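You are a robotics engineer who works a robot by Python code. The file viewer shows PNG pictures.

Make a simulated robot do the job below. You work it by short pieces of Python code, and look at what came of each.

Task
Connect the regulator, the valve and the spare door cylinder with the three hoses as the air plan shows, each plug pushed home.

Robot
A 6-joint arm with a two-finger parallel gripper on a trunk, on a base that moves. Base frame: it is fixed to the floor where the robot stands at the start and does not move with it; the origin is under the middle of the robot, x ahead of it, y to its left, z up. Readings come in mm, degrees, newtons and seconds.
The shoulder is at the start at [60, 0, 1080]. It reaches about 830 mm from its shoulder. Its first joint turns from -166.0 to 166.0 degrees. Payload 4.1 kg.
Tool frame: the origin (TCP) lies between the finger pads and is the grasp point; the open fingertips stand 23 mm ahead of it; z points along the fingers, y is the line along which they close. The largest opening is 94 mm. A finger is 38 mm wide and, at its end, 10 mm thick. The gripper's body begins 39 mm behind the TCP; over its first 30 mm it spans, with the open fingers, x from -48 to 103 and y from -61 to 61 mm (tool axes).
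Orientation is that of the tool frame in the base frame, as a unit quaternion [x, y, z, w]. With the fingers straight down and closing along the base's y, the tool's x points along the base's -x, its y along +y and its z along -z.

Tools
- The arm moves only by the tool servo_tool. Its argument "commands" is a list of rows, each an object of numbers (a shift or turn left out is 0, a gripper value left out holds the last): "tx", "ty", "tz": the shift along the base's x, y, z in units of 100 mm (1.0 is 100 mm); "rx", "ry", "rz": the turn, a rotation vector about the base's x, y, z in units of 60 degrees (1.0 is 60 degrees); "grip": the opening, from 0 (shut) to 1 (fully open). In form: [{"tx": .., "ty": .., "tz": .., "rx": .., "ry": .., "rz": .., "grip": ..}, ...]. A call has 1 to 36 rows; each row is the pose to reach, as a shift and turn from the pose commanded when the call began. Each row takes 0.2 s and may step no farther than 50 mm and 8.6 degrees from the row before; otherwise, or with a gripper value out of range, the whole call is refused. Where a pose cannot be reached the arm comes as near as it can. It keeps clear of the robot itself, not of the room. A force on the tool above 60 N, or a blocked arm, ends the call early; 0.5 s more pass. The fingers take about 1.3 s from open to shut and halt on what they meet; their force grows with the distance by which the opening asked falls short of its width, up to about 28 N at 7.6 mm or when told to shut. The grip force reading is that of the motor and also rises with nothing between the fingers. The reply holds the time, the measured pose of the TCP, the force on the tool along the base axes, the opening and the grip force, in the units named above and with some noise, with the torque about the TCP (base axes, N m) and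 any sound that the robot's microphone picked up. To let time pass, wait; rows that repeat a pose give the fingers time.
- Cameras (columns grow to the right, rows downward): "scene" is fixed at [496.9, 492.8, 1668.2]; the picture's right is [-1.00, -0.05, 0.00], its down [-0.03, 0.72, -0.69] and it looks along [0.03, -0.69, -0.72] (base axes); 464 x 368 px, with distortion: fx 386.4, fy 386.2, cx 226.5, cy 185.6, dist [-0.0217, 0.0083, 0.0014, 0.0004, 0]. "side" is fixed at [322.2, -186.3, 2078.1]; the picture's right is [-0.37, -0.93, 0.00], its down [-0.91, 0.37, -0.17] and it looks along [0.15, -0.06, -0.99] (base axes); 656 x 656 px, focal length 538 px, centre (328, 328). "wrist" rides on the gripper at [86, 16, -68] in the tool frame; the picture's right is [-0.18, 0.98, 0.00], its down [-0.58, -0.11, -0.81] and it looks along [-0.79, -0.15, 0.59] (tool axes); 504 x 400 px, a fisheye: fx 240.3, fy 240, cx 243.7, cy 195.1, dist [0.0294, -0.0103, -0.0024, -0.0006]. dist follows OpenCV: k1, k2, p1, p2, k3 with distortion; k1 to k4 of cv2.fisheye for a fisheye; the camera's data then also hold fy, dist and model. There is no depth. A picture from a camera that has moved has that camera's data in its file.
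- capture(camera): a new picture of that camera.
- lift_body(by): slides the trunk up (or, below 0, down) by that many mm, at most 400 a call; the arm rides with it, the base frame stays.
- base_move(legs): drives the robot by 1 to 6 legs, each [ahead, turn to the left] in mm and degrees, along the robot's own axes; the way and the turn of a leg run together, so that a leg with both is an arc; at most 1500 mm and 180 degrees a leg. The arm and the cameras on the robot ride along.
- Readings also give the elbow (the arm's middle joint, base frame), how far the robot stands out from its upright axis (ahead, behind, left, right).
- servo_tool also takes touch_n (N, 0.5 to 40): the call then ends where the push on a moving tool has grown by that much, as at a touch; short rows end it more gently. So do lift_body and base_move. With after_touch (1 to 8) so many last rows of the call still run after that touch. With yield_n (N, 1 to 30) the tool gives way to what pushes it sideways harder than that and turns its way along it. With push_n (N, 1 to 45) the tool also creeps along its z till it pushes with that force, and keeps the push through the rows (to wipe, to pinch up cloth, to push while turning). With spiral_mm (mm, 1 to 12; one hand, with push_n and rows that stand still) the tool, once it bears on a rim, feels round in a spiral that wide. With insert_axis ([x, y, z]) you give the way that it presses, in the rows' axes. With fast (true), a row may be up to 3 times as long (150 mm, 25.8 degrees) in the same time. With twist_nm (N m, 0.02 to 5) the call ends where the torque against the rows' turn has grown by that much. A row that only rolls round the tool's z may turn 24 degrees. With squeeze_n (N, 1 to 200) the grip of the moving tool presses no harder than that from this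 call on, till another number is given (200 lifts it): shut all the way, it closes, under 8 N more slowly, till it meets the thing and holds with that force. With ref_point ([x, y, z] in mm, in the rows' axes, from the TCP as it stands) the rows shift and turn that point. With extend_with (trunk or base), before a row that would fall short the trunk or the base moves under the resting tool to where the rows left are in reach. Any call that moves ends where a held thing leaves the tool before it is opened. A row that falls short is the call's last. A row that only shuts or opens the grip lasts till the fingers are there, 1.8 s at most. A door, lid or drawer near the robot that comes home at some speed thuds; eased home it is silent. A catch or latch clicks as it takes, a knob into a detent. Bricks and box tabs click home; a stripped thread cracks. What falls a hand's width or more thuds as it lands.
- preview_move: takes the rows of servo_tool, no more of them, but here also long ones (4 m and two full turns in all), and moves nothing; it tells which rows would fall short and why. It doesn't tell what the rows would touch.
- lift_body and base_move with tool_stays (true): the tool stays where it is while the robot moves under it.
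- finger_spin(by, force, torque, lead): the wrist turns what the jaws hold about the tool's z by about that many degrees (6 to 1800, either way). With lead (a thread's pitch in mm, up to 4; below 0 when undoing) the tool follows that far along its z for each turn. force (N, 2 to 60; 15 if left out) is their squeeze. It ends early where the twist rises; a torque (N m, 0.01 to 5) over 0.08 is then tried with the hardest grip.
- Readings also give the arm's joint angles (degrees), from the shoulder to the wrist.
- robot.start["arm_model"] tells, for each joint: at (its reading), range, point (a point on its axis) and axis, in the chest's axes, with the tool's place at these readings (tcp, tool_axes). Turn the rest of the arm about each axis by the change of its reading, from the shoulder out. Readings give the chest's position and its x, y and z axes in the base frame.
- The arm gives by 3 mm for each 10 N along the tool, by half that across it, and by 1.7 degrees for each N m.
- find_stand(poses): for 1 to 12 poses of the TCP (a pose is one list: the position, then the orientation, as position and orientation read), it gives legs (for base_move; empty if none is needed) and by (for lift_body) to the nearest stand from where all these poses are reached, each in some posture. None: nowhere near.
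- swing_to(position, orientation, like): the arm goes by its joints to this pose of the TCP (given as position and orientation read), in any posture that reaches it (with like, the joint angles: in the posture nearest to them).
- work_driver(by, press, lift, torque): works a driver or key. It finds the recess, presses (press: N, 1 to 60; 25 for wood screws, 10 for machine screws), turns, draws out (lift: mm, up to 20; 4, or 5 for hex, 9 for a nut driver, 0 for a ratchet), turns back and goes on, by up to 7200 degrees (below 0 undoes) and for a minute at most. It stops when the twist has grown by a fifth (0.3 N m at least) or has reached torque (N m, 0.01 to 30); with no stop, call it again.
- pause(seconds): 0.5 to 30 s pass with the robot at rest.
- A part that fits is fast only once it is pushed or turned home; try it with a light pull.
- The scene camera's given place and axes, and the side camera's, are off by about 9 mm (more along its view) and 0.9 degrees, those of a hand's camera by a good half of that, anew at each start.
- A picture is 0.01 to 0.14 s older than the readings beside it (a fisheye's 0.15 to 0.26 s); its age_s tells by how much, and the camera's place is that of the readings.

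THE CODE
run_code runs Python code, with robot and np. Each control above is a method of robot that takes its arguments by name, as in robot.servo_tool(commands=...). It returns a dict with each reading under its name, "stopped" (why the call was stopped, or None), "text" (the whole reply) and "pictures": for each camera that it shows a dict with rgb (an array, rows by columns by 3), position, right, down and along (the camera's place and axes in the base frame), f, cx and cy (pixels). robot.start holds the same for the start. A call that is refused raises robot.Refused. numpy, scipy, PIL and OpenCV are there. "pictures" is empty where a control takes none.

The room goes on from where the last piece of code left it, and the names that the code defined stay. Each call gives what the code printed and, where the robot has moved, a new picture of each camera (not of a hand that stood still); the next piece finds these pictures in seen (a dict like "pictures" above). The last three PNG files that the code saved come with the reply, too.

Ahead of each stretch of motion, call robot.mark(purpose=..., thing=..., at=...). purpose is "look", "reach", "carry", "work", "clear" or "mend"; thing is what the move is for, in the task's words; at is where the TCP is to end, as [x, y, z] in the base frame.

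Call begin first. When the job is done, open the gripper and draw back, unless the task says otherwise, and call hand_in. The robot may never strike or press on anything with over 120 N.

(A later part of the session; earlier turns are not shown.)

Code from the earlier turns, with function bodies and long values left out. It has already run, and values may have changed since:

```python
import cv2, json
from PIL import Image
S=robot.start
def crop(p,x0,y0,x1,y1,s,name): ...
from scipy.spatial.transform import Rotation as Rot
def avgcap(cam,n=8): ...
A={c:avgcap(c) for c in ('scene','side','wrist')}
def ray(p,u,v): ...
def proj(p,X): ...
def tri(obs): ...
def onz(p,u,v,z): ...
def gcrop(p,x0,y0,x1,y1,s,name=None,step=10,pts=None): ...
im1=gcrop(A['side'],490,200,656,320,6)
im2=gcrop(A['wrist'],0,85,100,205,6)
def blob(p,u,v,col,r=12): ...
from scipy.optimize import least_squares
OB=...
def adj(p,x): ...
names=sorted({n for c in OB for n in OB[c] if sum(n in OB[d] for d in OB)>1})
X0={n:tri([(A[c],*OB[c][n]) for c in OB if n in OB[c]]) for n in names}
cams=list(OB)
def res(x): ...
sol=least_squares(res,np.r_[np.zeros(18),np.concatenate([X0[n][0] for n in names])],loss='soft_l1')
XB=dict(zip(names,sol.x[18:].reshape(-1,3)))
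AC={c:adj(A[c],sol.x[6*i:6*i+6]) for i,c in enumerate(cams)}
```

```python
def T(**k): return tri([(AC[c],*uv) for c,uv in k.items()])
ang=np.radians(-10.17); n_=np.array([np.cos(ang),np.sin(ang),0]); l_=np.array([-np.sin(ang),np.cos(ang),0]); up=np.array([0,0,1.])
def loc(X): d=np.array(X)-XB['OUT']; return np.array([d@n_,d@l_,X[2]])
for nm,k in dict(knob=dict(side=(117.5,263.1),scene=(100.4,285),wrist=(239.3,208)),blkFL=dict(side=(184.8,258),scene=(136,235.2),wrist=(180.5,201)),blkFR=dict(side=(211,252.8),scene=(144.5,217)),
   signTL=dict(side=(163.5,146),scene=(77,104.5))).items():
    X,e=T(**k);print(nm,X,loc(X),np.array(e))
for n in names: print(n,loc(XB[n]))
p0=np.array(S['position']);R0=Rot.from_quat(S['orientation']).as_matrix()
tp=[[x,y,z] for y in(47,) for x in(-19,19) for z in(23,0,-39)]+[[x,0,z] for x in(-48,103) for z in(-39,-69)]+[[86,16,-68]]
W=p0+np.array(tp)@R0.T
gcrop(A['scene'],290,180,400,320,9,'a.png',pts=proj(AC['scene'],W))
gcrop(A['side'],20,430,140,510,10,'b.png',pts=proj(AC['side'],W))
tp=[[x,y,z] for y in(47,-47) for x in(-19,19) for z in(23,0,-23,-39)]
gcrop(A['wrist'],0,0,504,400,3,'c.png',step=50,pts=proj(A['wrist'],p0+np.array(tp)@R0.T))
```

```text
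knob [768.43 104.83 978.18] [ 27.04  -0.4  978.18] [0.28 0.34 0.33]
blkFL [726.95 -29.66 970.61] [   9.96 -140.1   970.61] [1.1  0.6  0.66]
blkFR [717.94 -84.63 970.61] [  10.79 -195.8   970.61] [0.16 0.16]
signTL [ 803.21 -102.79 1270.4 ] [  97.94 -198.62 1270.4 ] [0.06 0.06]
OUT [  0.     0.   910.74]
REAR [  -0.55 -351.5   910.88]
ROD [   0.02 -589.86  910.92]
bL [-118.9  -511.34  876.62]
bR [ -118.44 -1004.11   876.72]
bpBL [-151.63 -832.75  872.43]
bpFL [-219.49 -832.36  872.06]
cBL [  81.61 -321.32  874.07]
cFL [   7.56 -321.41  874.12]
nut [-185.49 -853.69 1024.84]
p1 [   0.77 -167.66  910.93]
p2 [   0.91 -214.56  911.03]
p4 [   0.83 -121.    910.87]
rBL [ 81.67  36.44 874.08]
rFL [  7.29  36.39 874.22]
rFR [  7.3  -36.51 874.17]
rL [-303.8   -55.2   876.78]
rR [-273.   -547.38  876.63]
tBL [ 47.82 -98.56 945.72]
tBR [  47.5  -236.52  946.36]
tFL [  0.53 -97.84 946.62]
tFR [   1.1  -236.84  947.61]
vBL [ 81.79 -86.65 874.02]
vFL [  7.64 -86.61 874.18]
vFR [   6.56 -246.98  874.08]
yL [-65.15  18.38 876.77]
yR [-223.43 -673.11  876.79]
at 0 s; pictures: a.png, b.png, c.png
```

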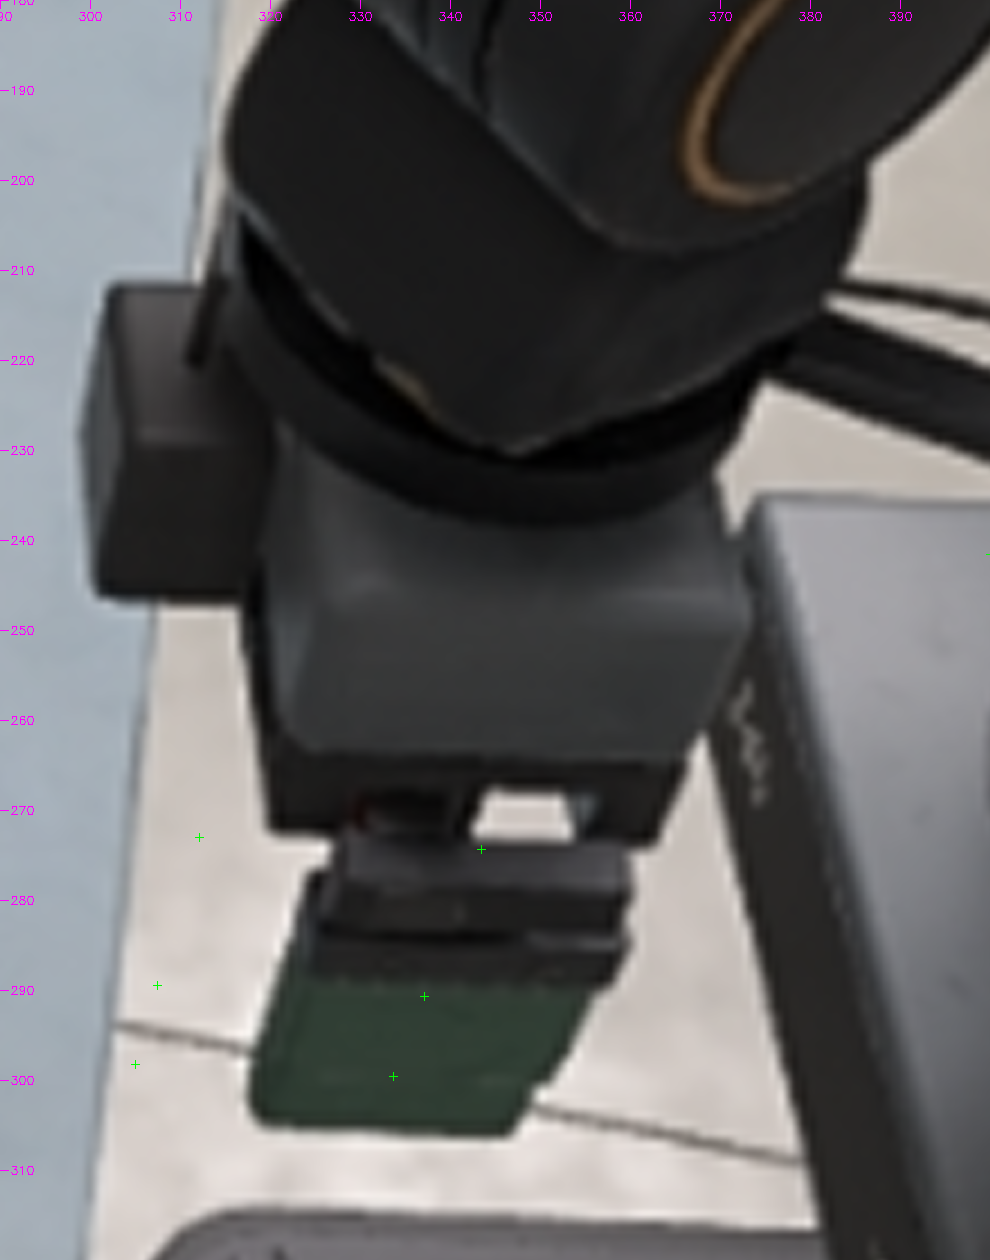

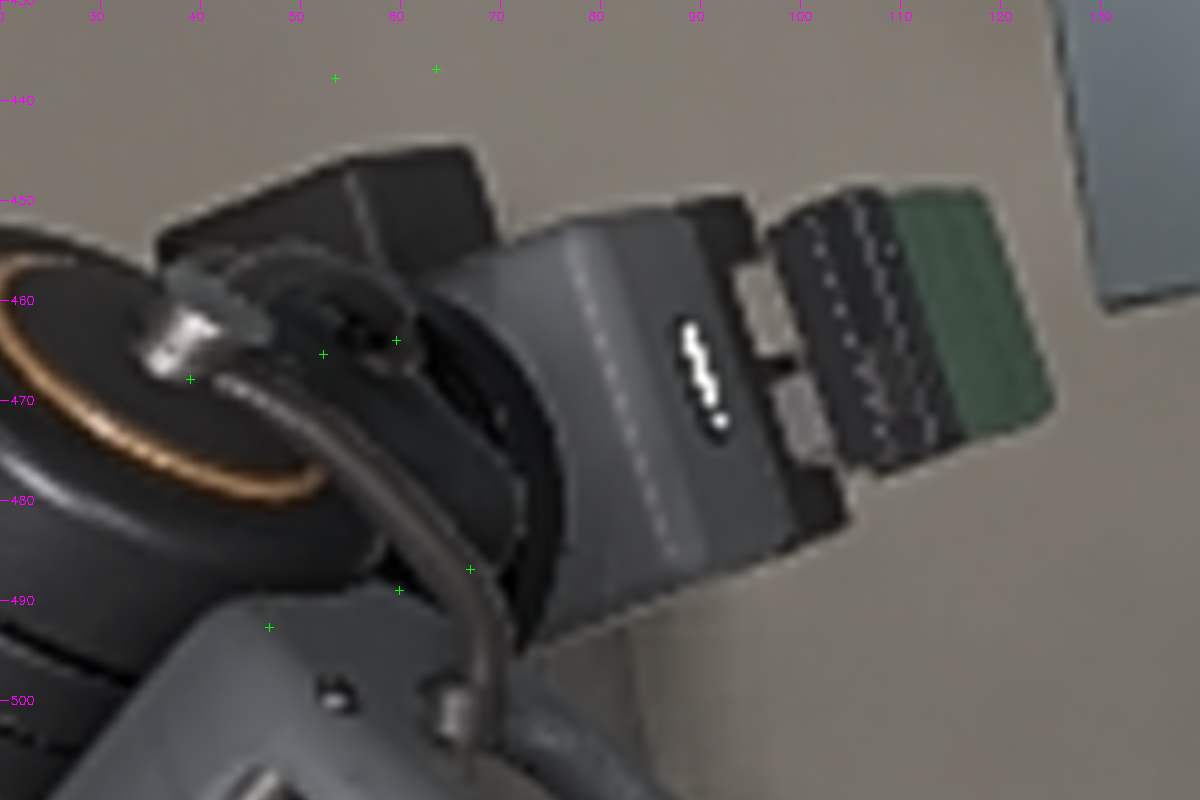

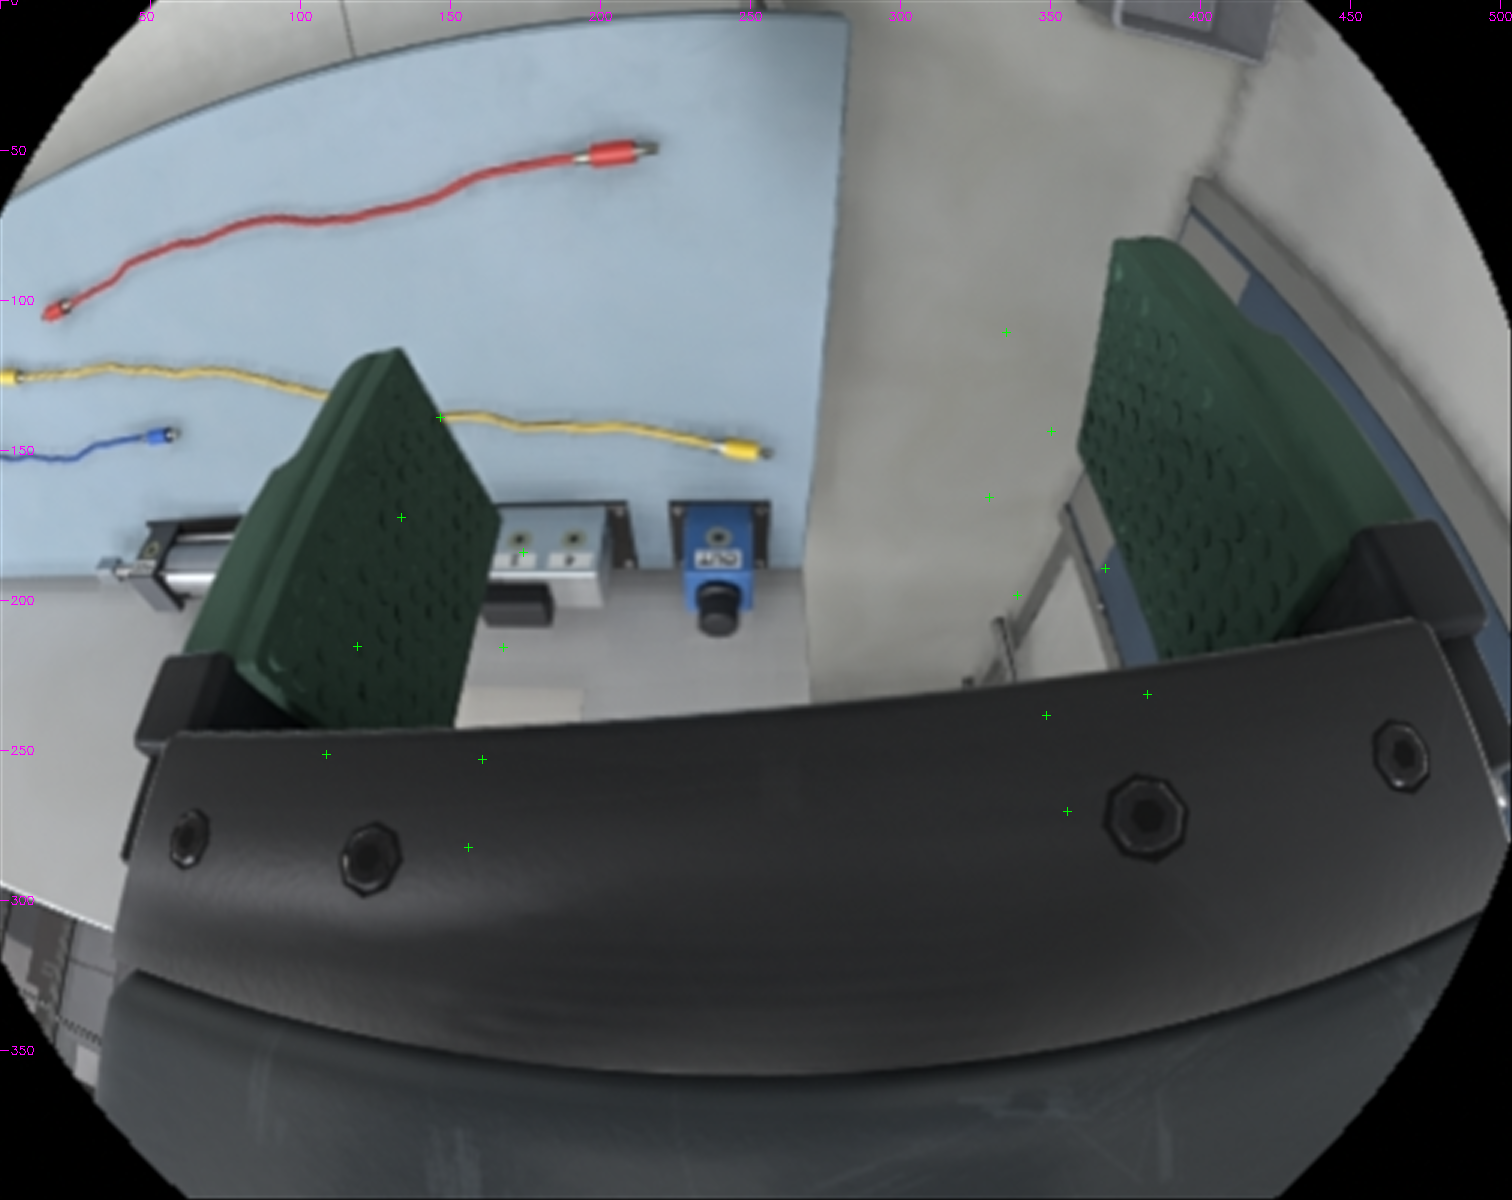

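```python
def totool(p,pos,quat):
    R=Rot.from_quat(quat).as_matrix();q=dict(p)
    q['position']=R.T@(np.array(p['position'])-pos)
    for k in('right','down','along'):q[k]=R.T@p[k]
    return q
WT=totool(A['wrist'],p0,S['orientation'])
print(WT['position'],WT['right'],WT['down'],WT['along'])
for uv,y in [((133.5,116),-47),((167,173),-47),((371.5,80),47),((359,148),47),((80,221),-47),((452,180),47)]:
    o,d=ray(WT,*uv);print(uv,o+d*(y-o[1])/d[1],o+d*(23-o[2])/d[2])
im=np.hstack([gcrop(A['wrist'],100,100,180,190,9),gcrop(A['wrist'],340,70,420,160,9)])
Image.fromarray(im).save('a.png')
tp=[[x,y,z] for y in(-57,-47,47,57) for x in(-19,19) for z in(23,)]
W=p0+np.array(tp)@R0.T
gcrop(A['scene'],280,170,464,320,7,'b.png',pts=proj(A['scene'],W))
gcrop(A['side'],0,420,160,560,8,'c.png',pts=proj(A['side'],W))
print(proj(A['side'],W),proj(AC['side'],W))
```

```text
[ 84.6   16.34 -68.67] [-0.18  0.98  0.  ] [-0.58 -0.11 -0.81] [-0.79 -0.15  0.59]
(133.5, 116) [ 34.11 -47.    23.28] [ 34.26 -46.81  23.  ]
(167, 173) [ -7.97 -47.    22.7 ] [ -8.27 -47.21  23.  ]
(371.5, 80) [51.8  47.   -8.47] [34.65 63.03 23.  ]
(359, 148) [24.47 47.   -8.37] [-6.81 62.95 23.  ]
(80, 221) [ 36.62 -47.   -36.17] [ -50.75 -162.34   23.  ]
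(452, 180) [ 55.1   47.   -48.21] [-47.58 153.73  23.  ]
[[124.63 448.92]
 [132.2  471.72]
 [118.65 451.32]
 [126.19 474.16]
 [ 62.01 474.08]
 [ 69.21 497.24]
 [ 55.94 476.52]
 [ 63.1  499.71]] [[122.08 438.6 ]
 [129.83 461.24]
 [116.11 441.02]
 [123.84 463.7 ]
 [ 59.63 463.96]
 [ 67.04 486.95]
 [ 53.57 466.42]
 [ 60.95 489.44]]
at 0 s; pictures: a.png, b.png, c.png
```

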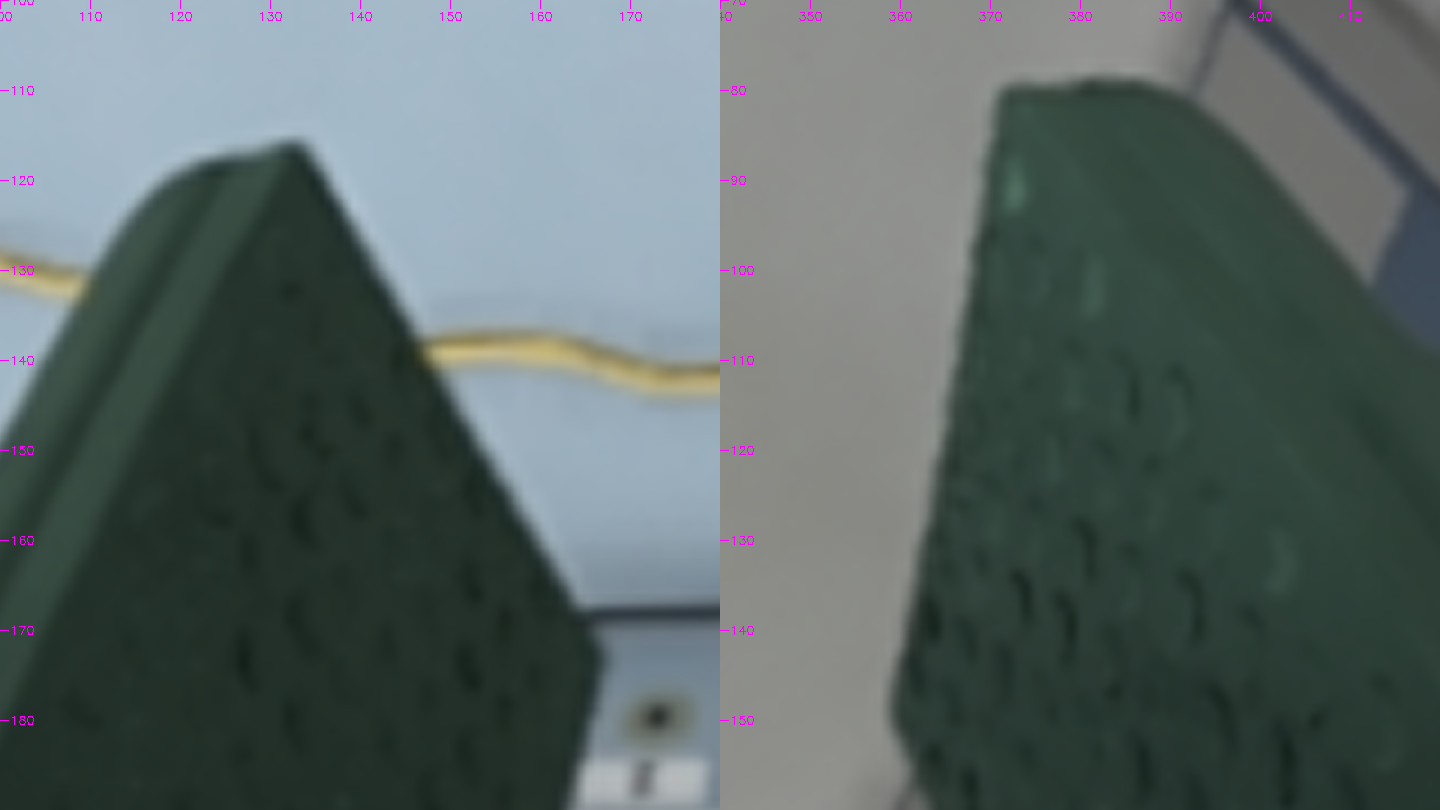

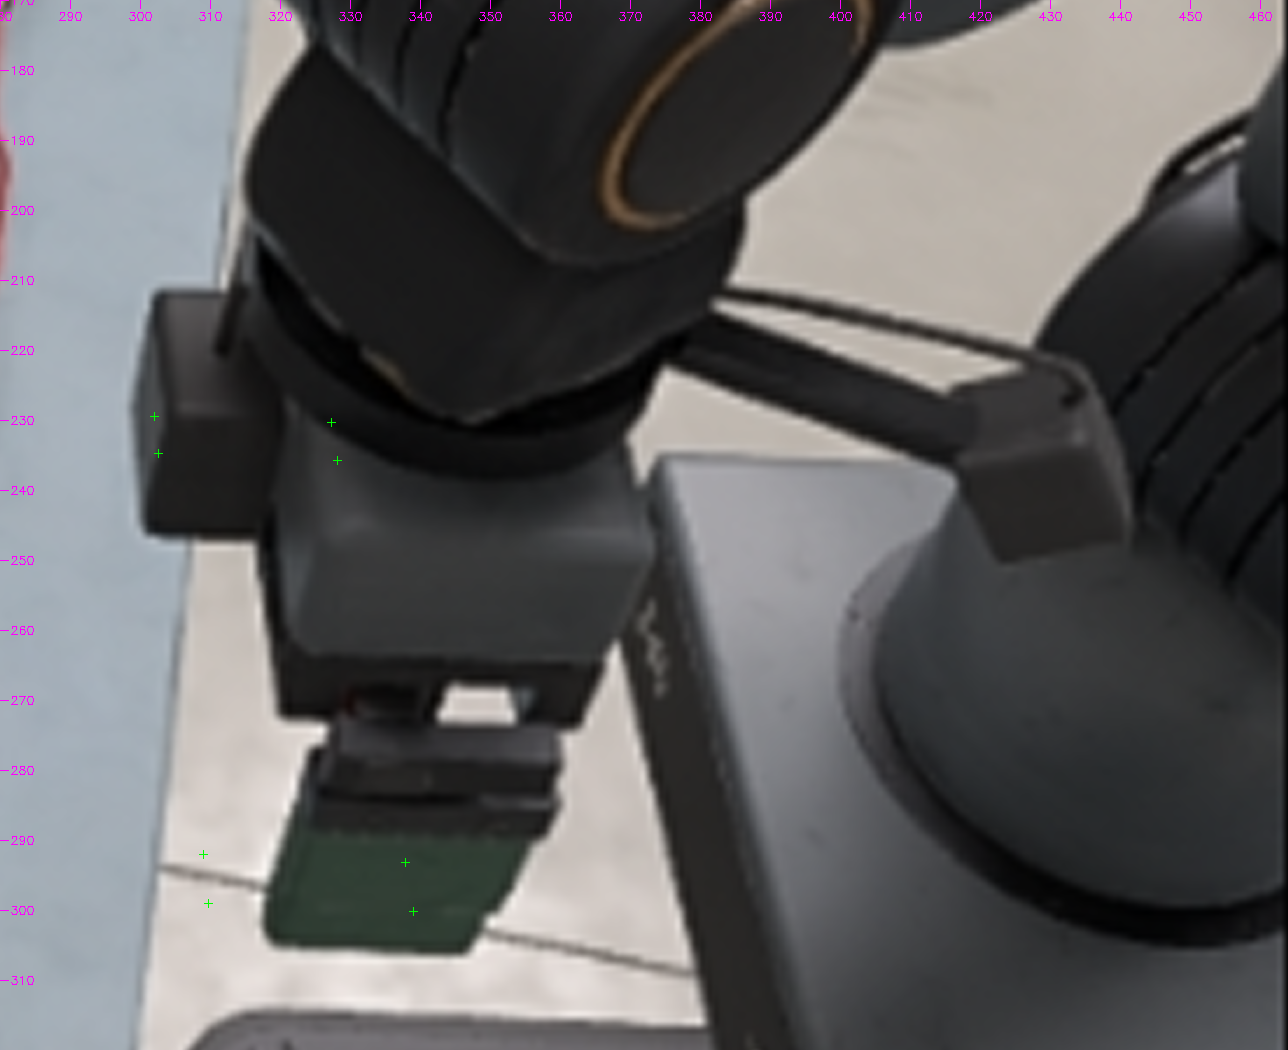

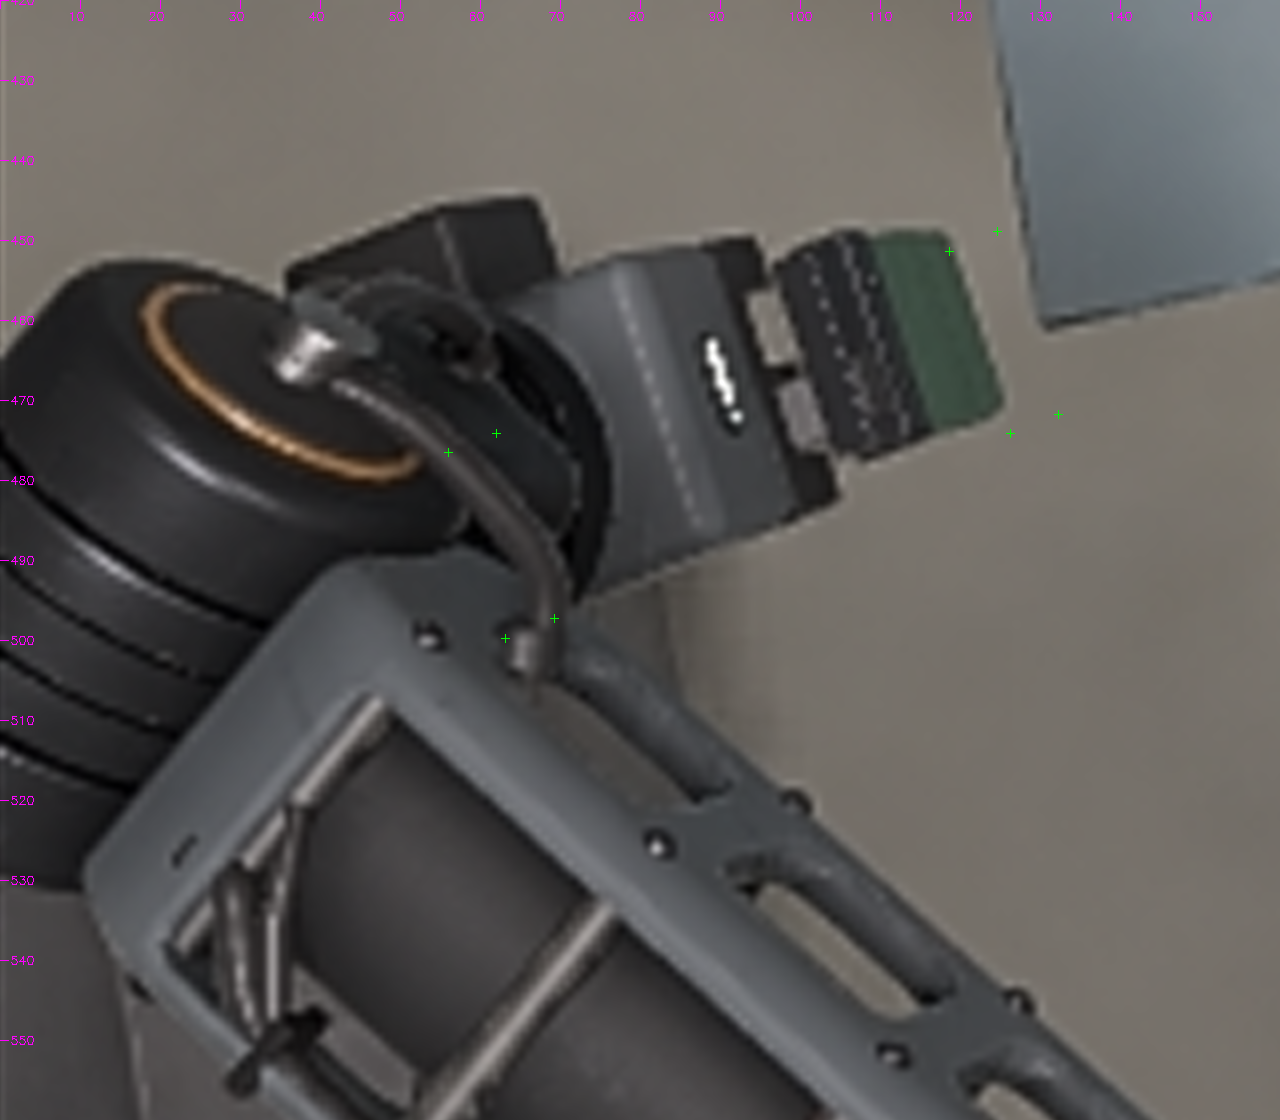

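```python
FW=[((133.2,115.5),(1,-1)),((167.2,172.5),(-1,-1)),((370.8,79.5),(1,1)),((358.8,149.5),(-1,1))]
def res2(x):
    r=[];Xs=dict(zip(names,x[20:].reshape(-1,3)));Q={}
    hw,x0=x[18:20]
    for i,c in enumerate(cams):
        q=Q[c]=adj(A[c],x[6*i:6*i+6]);ns=[n for n in names if n in OB[c]]
        r+=list(((proj(q,[Xs[n] for n in ns])-np.array([OB[c][n] for n in ns]))/0.35).ravel())
        r+=list(x[6*i:6*i+3]/(30 if c=='wrist' else 8))+list(x[6*i+3:6*i+6]/0.6)
    for g in (['rFL','rFR','rBL','vBL','vFL','vFR','cBL','cFL'],['yL','yR','rL','rR','bL','bR'],['OUT','p4','p1','p2','REAR','ROD']):
        z=np.array([Xs[n][2] for n in g]);r+=list((z-z.mean())/0.5)
    w=lambda t:p0+R0@np.array(t,float)
    for uv,(sx,sy) in FW: r+=list((proj(Q['wrist'],w([x0+sx*hw,sy*47,23]))[0]-uv)/0.8)
    r+=list((proj(Q['scene'],w([x0,56,22]))[0]-(332.3,305.7))/1.)
    r+=list((proj(Q['side'],w([x0,-56,22]))[0]-(122,460))/1.)
    r+=[(hw-18.5)/1,x0/0.1]
    return np.array(r)
sol2=least_squares(res2,np.r_[sol.x[:18],18.5,0,sol.x[18:]],loss='soft_l1')
print(sol2.x[:18].reshape(3,6),sol2.x[18:20],sol2.cost,res2(sol2.x)[-14:])
XB=dict(zip(names,sol2.x[20:].reshape(-1,3)))
AC={c:adj(A[c],sol2.x[6*i:6*i+6]) for i,c in enumerate(cams)}
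for n in names: print(n,XB[n])
zt=XB['yL'][2]-7
for uv in [(130.5,461),(655,348),(99,255)]: print('edge',onz(AC['side'],*uv,zt))
print('lamp',T(side=(346,489),scene=(352,330)))
print('trunk FR',T(side=(314,496),scene=(374,235.5)))
gcrop(A['side'],150,400,420,656,4,'a.png',step=20)
gcrop(A['scene'],0,280,464,368,3,'b.png',step=20)
```

```text
[[ -1.65   0.19  -7.9   -0.35   0.25  -0.38]
 [  1.36   0.17  -3.75  -1.08  -0.71   0.53]
 [ 23.89  -8.53 -12.84  -0.22   0.23  -0.2 ]] [18.24  0.  ] 15.447902927828531 [-0.06 -0.2   0.27 -0.02 -0.06  0.21 -0.31 -0.02  0.43 -0.25 -0.84  0.39 -0.26  0.  ]
OUT [759.56 101.16 898.04]
REAR [ 696.59 -246.9   898.26]
ROD [ 654.77 -483.61  898.23]
bL [ 551.01 -384.47  862.99]
bR [ 463.33 -875.13  863.  ]
bpBL [ 461.08 -698.53  858.05]
bpFL [ 393.72 -685.87  857.32]
cBL [ 783.93 -232.11  860.99]
cFL [ 710.29 -218.8   861.01]
nut [ 422.67 -712.08 1012.  ]
p1 [730.54 -64.88 898.27]
p2 [ 722.37 -111.45  898.38]
p4 [738.89 -18.69 898.2 ]
rBL [847.58 122.41 860.87]
rFL [773.62 135.76 861.02]
rFR [760.66  63.56 861.  ]
rL [449.29 101.   863.13]
rR [ 391.74 -392.28  862.96]
tBL [789.22  -4.74 933.55]
tBR [ 764.24 -141.18  934.86]
tFL [742.42   4.43 934.37]
tFR [ 718.16 -133.17  935.89]
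vBL [825.75   0.51 860.9 ]
vFL [752.07  13.9  861.02]
vFR [ 722.57 -144.8   860.97]
yL [698.7  130.84 863.14]
yR [ 418.28 -526.18  863.1 ]
edge [394.9  241.86 856.14]
edge [ 178.66 -945.33  856.14]
edge [866.7  157.98 856.14]
lamp (array([  80.73, -165.45,  257.77]), [0.6126823024735, 0.612682302473511])
trunk FR (array([ 178.53, -105.52,  905.66]), [0.7459684984432228, 0.7459684984432836])
at 0 s; pictures: a.png, b.png
```

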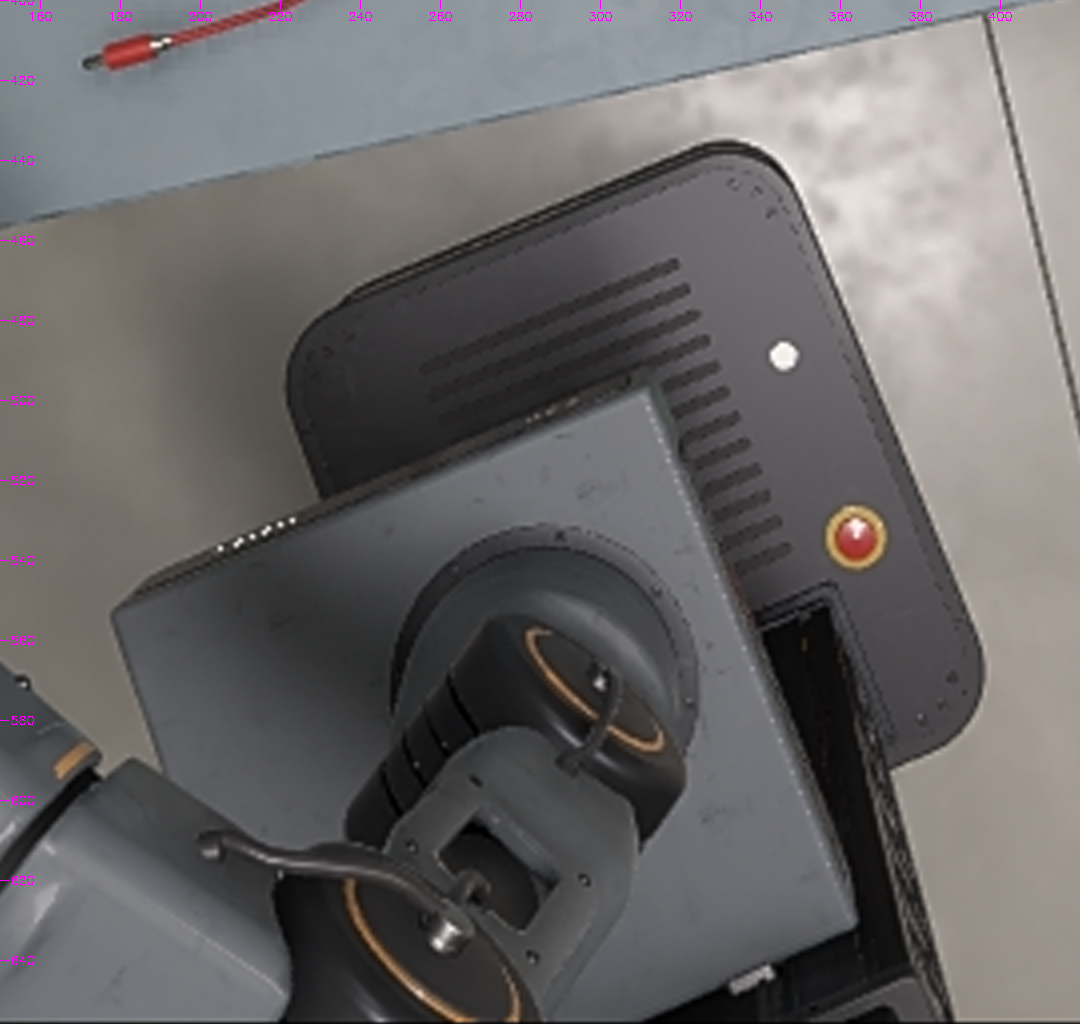

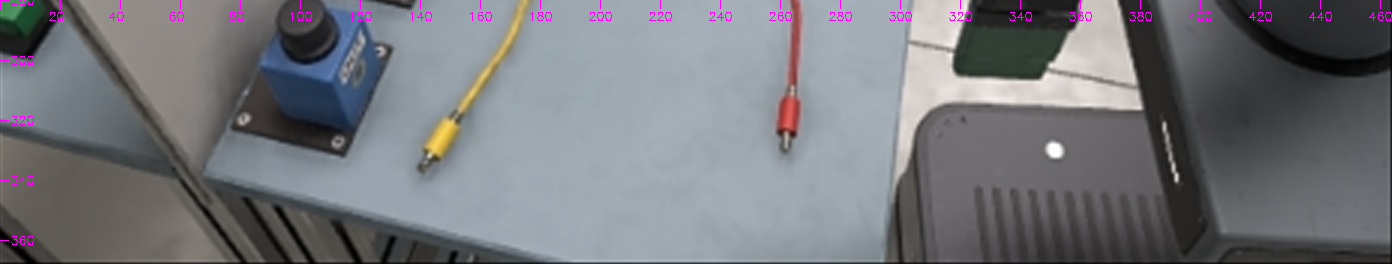

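```python
d=XB['OUT']-XB['ROD'];ang=-np.arctan2(d[0],d[1]);PSI=np.degrees(ang);print(PSI)
n_=np.array([np.cos(ang),np.sin(ang),0]); l_=np.array([-np.sin(ang),np.cos(ang),0])
RD=Rot.from_quat([0,1,0,0])
def ori(psi,th=5): return Rot.from_euler('z',psi,degrees=True)*Rot.from_euler('y',-th,degrees=True)*RD
print(ori(0).as_matrix())
poses=[]
for k in ['OUT','p4','p1','p2','REAR','ROD']: poses.append(list(XB[k]-20*n_+[0,0,16])+list(ori(PSI).as_quat()))
for k,ps in dict(yL=68,yR=-112,bL=80,rL=82,rR=-95).items(): poses.append(list(XB[k]+[0,0,16])+list(ori(ps).as_quat()))
poses=[[float(x) for x in p] for p in poses]
print(robot.find_stand(poses=poses))
AM=S['arm_model']
def fk(q):
    Rm=np.eye(3);t=np.zeros(3);pts=[]
    for i in range(7):
        ax=np.array(AM['axis'][i]);pt=np.array(AM['point'][i]);pts.append(Rm@pt+t)
        if i==2: continue
        Ri=Rot.from_rotvec(ax/np.linalg.norm(ax)*np.radians(q[i]-AM['at'][i])).as_matrix()
        t=t+Rm@(pt-Ri@pt);Rm=Rm@Ri
    return Rm@np.array(AM['tcp'])+t,Rm@np.array(AM['tool_axes']).T,pts
def ik(pos,R,base,zc=1080.7):
    Rb=Rot.from_euler('z',base[2],degrees=True).as_matrix();p=Rb.T@(np.array(pos)-[base[0],base[1],zc]);Rt=Rb.T@R.as_matrix()
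    az=np.degrees(np.arctan2(p[1],p[0]-60));ps=np.degrees(np.arctan2(-Rt[1,0],-Rt[0,0]))
    def f(q):
        a,b,_=fk(np.insert(q,2,0));return np.r_[a-p,200*Rot.from_matrix(b@Rt.T).as_rotvec()]
    s=least_squares(f,[-az,45,70,0,65,az-ps]);return s.x,np.linalg.norm(s.fun)
for base in [(98,-17,-10),(118,-21,-10),(125,-35,-20),(135,-24,-10)]:
    print(base)
    for p in [poses[0],poses[5]]+poses[6:]: 
        q,e=ik(p[:3],Rot.from_quat(p[3:]),base);print('  ',q,round(e,1))
im=gcrop(A['scene'],0,300,240,368,6);im2=gcrop(A['scene'],224,0,464,110,6)
Image.fromarray(np.vstack([(255*(im/255)**0.6).astype(np.uint8),im2])).save('a.png')
```

```text
-10.159736264374812
[[-1.    0.    0.09]
 [ 0.    1.    0.  ]
 [-0.09  0.   -1.  ]]
{'stopped': None, 'text': 'legs: [[0.0, -26.6], [335.4, 0.0], [0.0, 26.6]]\nby: -200.0', 'legs': [[0.0, -26.6], [335.4, 0.0], [0.0, 26.6]], 'by': -200.0, 'pictures': {}}
(98, -17, -10)
   [-23.37  54.66  66.15  -2.45  54.63  24.87] 0.0
   [ 34.19  73.44  30.22   2.94  72.21 -34.82] 0.0
   [-25.05  52.91  76.25   5.37  47.94 -56.45] 0.0
   [51.14 52.6  76.86 -5.26 47.49 54.32] 0.0
   [  33.57   50.46   81.07    5.33   51.36 -127.  ] 0.0
   [-31.33  22.59 135.74  13.03  19.69 -72.86] 0.0
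   [ 45.96  34.55 112.24  -6.41  29.46  44.53] 0.0
(118, -21, -10)
   [-24.23  51.05  72.97  -2.64  51.45  25.97] 0.0
   [ 35.2   66.09  44.32   3.15  65.52 -36.23] 0.0
   [-26.01  49.93  82.09   5.57  45.04 -55.81] 0.0
   [52.79 50.47 81.02 -5.32 45.35 52.85] 0.0
   [  34.76   47.81   86.25    5.45   48.92 -128.44] 0.0
   [-33.47  20.88 139.1   13.99  17.9  -71.76] 0.0
   [ 47.98  32.9  115.49  -6.47  27.76  42.66] 0.0
(125, -35, -20)
   [-36.7   51.48  72.16  -2.87  51.93  28.55] 0.0
   [ 23.88  60.32  55.35   3.2   60.2  -35.2 ] 0.0
   [-38.6   50.42  81.13   5.34  45.32 -53.05] 0.0
   [41.99 46.9  88.01 -5.73 42.01 54.17] 0.0
   [  23.15   44.93   91.88    5.81   46.07 -127.29] 0.0
   [-48.    21.55 137.8   13.07  18.16 -66.33] 0.0
   [ 36.62  30.36 120.48  -7.25  25.41  44.84] 0.0
(135, -24, -10)
   [-24.97  48.24  78.26  -2.81  49.    26.9 ] 0.0
   [ 36.12  61.87  52.39   3.33  61.73 -37.43] 0.0
   [-26.85  47.55  86.73   5.74  42.72 -55.26] 0.0
   [54.28 48.86 84.17 -5.35 43.72 51.5 ] 0.0
   [  35.87   45.74   90.29    5.54   47.02 -129.75] 0.0
   [-35.41  19.47 141.89  14.91  16.41 -70.81] 0.0
   [ 49.84  31.61 118.02  -6.48  26.42  40.88] 0.0
at 0 s; pictures: scene, wrist, side, a.png
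```

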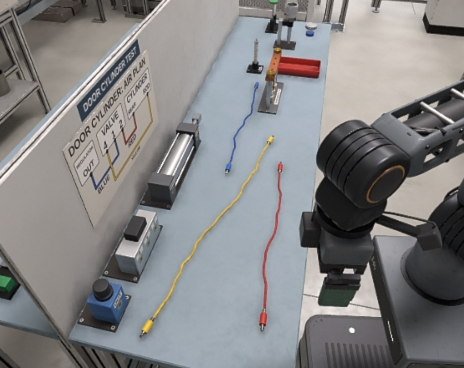

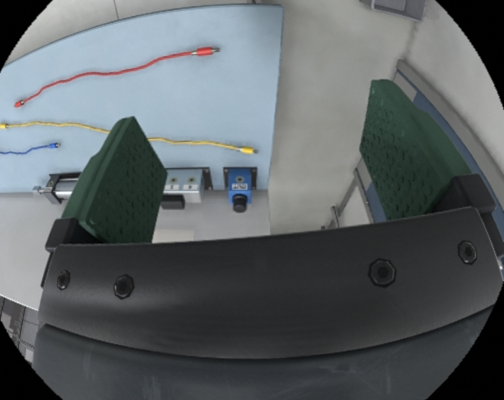

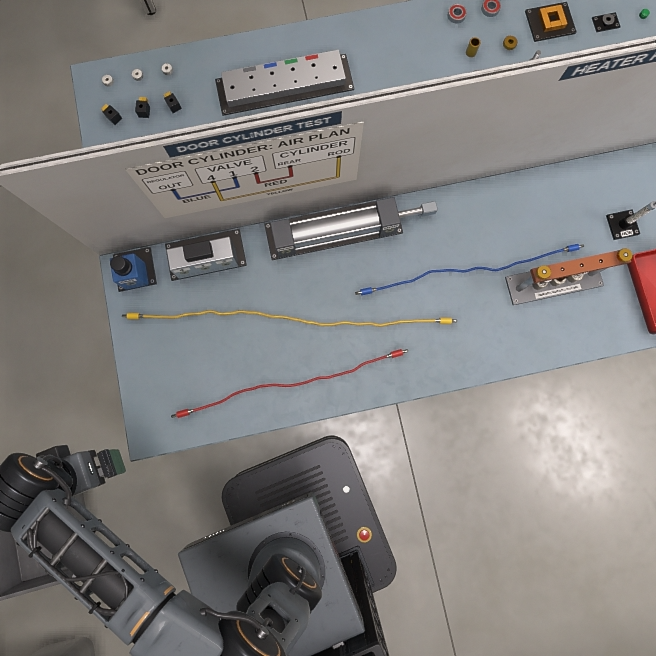

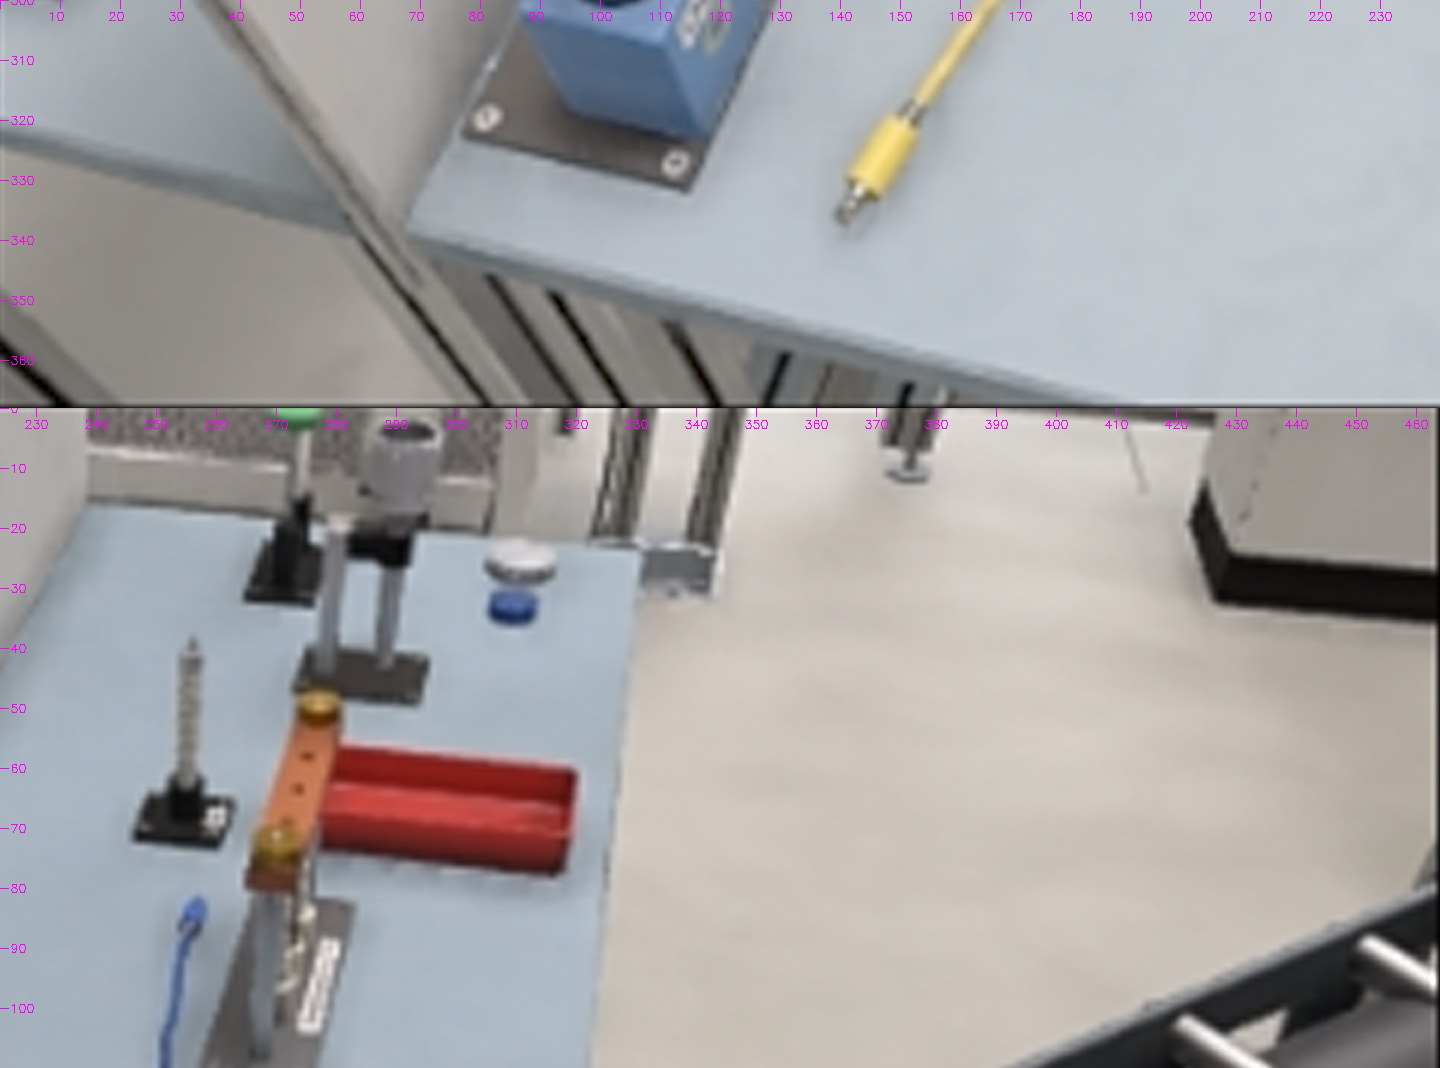

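```python
for uv in [(280,454),(330,435),(222,495),(396,570),(240,471)]: print('base',onz(AC['side'],*uv,240))
WTc=totool(AC['wrist'],p0,S['orientation']);print(WTc['position'])
for uv in [(57,245),(476,207),(270,235)]:
    o,d=ray(WTc,*uv);print(uv,o+d*(-39-o[2])/d[2],o+d*(26-o[0])/d[0])
for k in [dict(scene=(300.5,246.5),side=(66.5,444.5))]:
    for c,uv in k.items():
        q=totool(AC[c],p0,S['orientation']);o,d=ray(q,*uv);print(c,o+d*(-48-o[0])/d[0])
for uv in [(320,272),(362.5,274),(322,263),(367,264),(323,246),(373,247)]:
    q=totool(AC['scene'],p0,S['orientation']);o,d=ray(q,*uv);print(uv,o+d*(42-o[1])/d[1])
for i in range(4):
    r=robot.capture(camera='wrist');print({k:v for k,v in r.items() if k not in('pictures',)},r['pictures']['wrist']['position'],r['pictures']['wrist']['along']*100)
```

```text
base [265.9  -6.  240. ]
base [ 260.07 -183.04  240.  ]
base [216.12 217.65 240.  ]
base [-214.12 -217.34  240.  ]
base [265.11 136.08 240.  ]
[ 60.71   7.78 -55.84]
(57, 245) [ 26.69 -43.44 -39.  ] [ 26.   -44.49 -38.66]
(476, 207) [ 26.96  45.43 -39.  ] [ 26.    46.5  -38.52]
(270, 235) [ 27.42   5.5  -39.  ] [ 26.     5.41 -38.28]
scene [-48.    21.14 -54.66]
side [-48.   -10.71 -36.44]
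(320, 272) [-23.42  42.   -32.82]
(362.5, 274) [ 27.8   42.   -32.08]
(322, 263) [-24.14  42.   -52.1 ]
(367, 264) [ 27.95  42.   -53.58]
(323, 246) [-28.45  42.   -85.44]
(373, 247) [ 26.41  42.   -86.98]
{'stopped': None, 'text': 'taken', 'taken': ''} [ 295.5  205.2 1293.1] [ 79.24 -14.71 -59.2 ]
{'stopped': None, 'text': 'taken', 'taken': ''} [ 295.5  205.2 1293.1] [ 79.24 -14.71 -59.2 ]
{'stopped': None, 'text': 'taken', 'taken': ''} [ 295.5  205.2 1293.1] [ 79.24 -14.71 -59.2 ]
{'stopped': None, 'text': 'taken', 'taken': ''} [ 295.5  205.2 1293.1] [ 79.24 -14.71 -59.2 ]
at 0 s; pictures: none, as the robot has not moved
```

```python
robot.mark(purpose="reach",thing="yellow hose, left plug",at=[489,68,1224])
r=robot.base_move(legs=[[0,-55],[98,45]])
print(r['text'])
last=r
VIEWS=[dict(p=A['wrist'],pos=p0,q=S['orientation'])]
def view(n=6):
    p=avgcap('wrist',n);v=dict(p=p,pos=np.array(last['position']),q=last['orientation']);VIEWS.append(v)
    print(len(VIEWS)-1,totool(p,v['pos'],v['q'])['position']);return v
v=view()
```

```text
time: 5.0
position: [486.6, 79.9, 1224.5]
orientation: [0.074, 0.997, 0.0, 0.0]
contact_force: [-0.2, 0.3, 0.1]
moment: [-0.01, 0.0, 0.03]
width: 93.9
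grip_force: 0.1
joint angles: [-30.7, -0.5, 0.0, 95.0, 0.0, 85.5, 30.7]
elbow: [175.0, -44.9, 1391.8]
trunk travel left (down, up): [-510.0, 80.0]
robot x, y, heading: [84.7, -52.6, -8.7]
stands out: [431.0, 259.0, 268.0, 268.0]
chest position: [81.4, -51.6, 1079.7]
chest axes: [[0.9886, -0.1502, 0.0002], [0.1502, 0.9886, 0.0], [-0.0002, 0.0, 1.0]]
1 [ 85.53  15.54 -68.4 ]
at 5 s; pictures: scene, wrist, side
```

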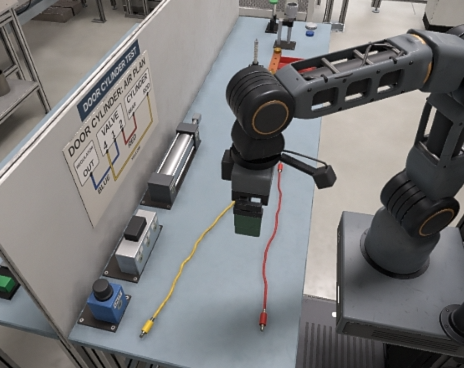

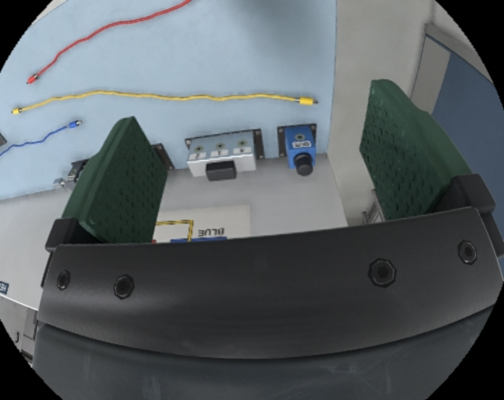

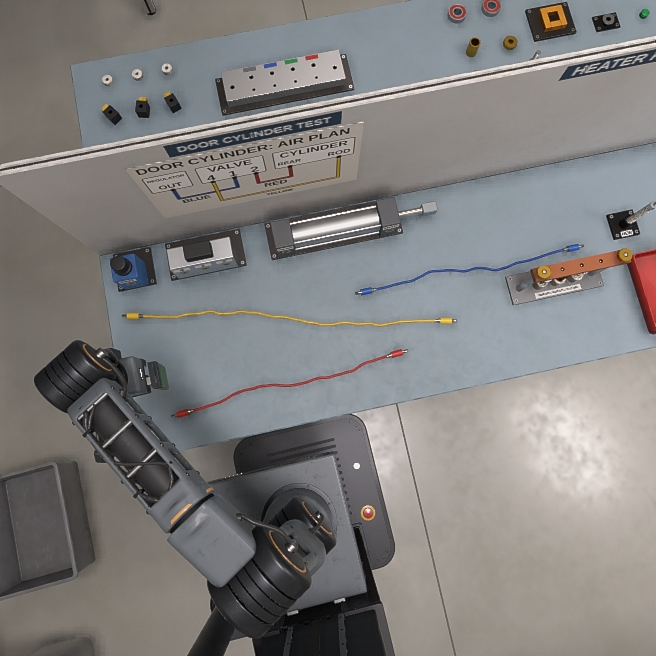

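```python
def ortho(M):
    U,_,V=np.linalg.svd(M);return U@V
def camR(p): return ortho(np.stack([p['right'],p['down'],p['along']],1))
MR=RD.as_matrix().T@camR(A['wrist']); MP=np.array([85.6,15.9,-68.2])
def poseof(p):
    R=camR(p)@MR.T;return np.array(p['position'])-R@MP,R
def pose():
    P,R=poseof(robot.capture(camera='wrist')['pictures']['wrist']);return P,Rot.from_matrix(R)
def ypr(R):
    M=(R*RD.inv()).as_euler('ZYX',degrees=True);return np.array([M[0],-M[1],M[2]])
HE=np.r_[WTc['position'],np.degrees(Rot.from_matrix(RD.as_matrix().T@camR(AC['wrist'])@MR.T).as_rotvec())]
def tcam(p,he=None):
    he=HE if he is None else he
    q=dict(p);M=Rot.from_rotvec(np.radians(he[3:6])).as_matrix()@MR
    q['position']=np.array(he[:3]);q['right'],q['down'],q['along']=M.T;return q
def wcam(p,he=None):
    P,R=poseof(p);q=tcam(p,he);q['position']=P+R@q['position']
    for k in('right','down','along'):q[k]=R@q[k]
    return q
print(HE,pose()[0],ypr(pose()[1]))
from scipy.interpolate import PchipInterpolator
def path(wps,start=None,vmm=38,vdeg=7.5,g0=None):
    # wps: (pos, yaw, pitch, grip or None); smooth rows through them
    P,R=start or pose();e=ypr(R)
    g=last['width']/94 if g0 is None else g0
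    K=[np.r_[P,e,g]];useg=False
    for w in wps:
        if len(w)>3 and w[3] is not None: g=w[3];useg=True
        K.append(np.r_[w[0],w[1],w[2],0,g])
    K=np.array(K);D=np.diff(K,axis=0)
    c=np.maximum(np.maximum(np.linalg.norm(D[:,:3],axis=1)/vmm,np.linalg.norm(D[:,3:6],axis=1)/vdeg),0.3)
    s=np.r_[0,np.cumsum(c)];f=PchipInterpolator(s,K)
    for N in range(max(2,int(np.ceil(s[-1]))+1),60):
        w=np.minimum(1,np.minimum(np.arange(1,N+1),np.arange(N,0,-1))/2.5);t=np.cumsum(w)/w.sum()*s[-1]
        Q=f(t);dd=np.diff(np.vstack([K[0],Q]),axis=0)
        if np.linalg.norm(dd[:,:3],axis=1).max()<min(48,vmm*1.2) and np.linalg.norm(dd[:,3:6],axis=1).max()<8.3: break
    rows=[]
    for q in Q:
        Rq=Rot.from_euler('ZYX',[q[3],-q[4],q[5]],degrees=True)*RD
        rv=np.degrees((Rq*R.inv()).as_rotvec())/60;dp=(q[:3]-P)/100
        row=dict(zip(('tx','ty','tz','rx','ry','rz'),map(float,np.r_[dp,rv])))
        if useg: row['grip']=float(np.clip(q[6],0,1))
        rows.append(row)
    return rows
def run(rows,**k):
    global last
    last=robot.servo_tool(commands=rows,**k);P,R=pose()
    print('rows',len(rows),'t',last['time'],'P',P,'read',last['position'],'ypr',ypr(R),'F',last['contact_force'],'M',last['moment'],'w',last['width'],last['grip_force'],'stop',last['stopped'])
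    std=('time','position','orientation','contact_force','moment','width','grip_force','joint angles','elbow','trunk travel','robot x','stands out','chest')
    for ln in last['text'].split('\n'):
        if not ln.startswith(std): print('   >',ln)
    return last
def go(wps,vmm=38,vdeg=7.5,**k): return run(path(wps,vmm=vmm,vdeg=vdeg),**k)
for k,(a,b) in dict(yL=((121.5,315.1),(143,315.8)),bL=((354.5,292.7),(376,289)),yR=((456.5,320.2),(434.5,320.1)),rR=((407.5,350.2),(386,355.8)),rL=((170.7,415.8),(192.5,410.3))).items():
    a=onz(AC['side'],*a,863);b=onz(AC['side'],*b,863);d=a-b;print(k,np.degrees(np.arctan2(d[1],d[0])),np.linalg.norm(d))
def fixed(c,n=6):
    q=dict(AC[c]);q['rgb']=avgcap(c,n)['rgb'];return q
sc1=fixed('scene');sd1=fixed('side');P1,R1=pose()
tp=[[x,y,23] for x in(-18.3,18.3) for y in(56,-56)]+[[-48,y,z] for y in(-15,15) for z in(-46,-70)]
gcrop(sc1,210,120,340,245,9,'a.png',pts=proj(sc1,P1+R1.apply(tp)))
gcrop(sd1,80,330,180,410,10,'b.png',pts=proj(sd1,P1+R1.apply(tp)))
w=wcam(VIEWS[1]['p'])
gcrop(w,140,80,340,190,7,'c.png',pts=proj(w,[XB[n] for n in names]))
```

```text
[ 60.71   7.78 -55.84   0.22   0.23   0.2 ] [ 486.49   78.91 1224.82] [-8.8   0.05 -0.15]
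yL 65.86402472348121 48.98530607621094
bL 77.76510923505833 50.43959822482358
yR -112.50473428372453 50.35551887713341
rR -97.67741427817117 50.56417088873657
rL 81.85776465260211 49.114375175723175
at 5 s; pictures: a.png, b.png, c.png
```

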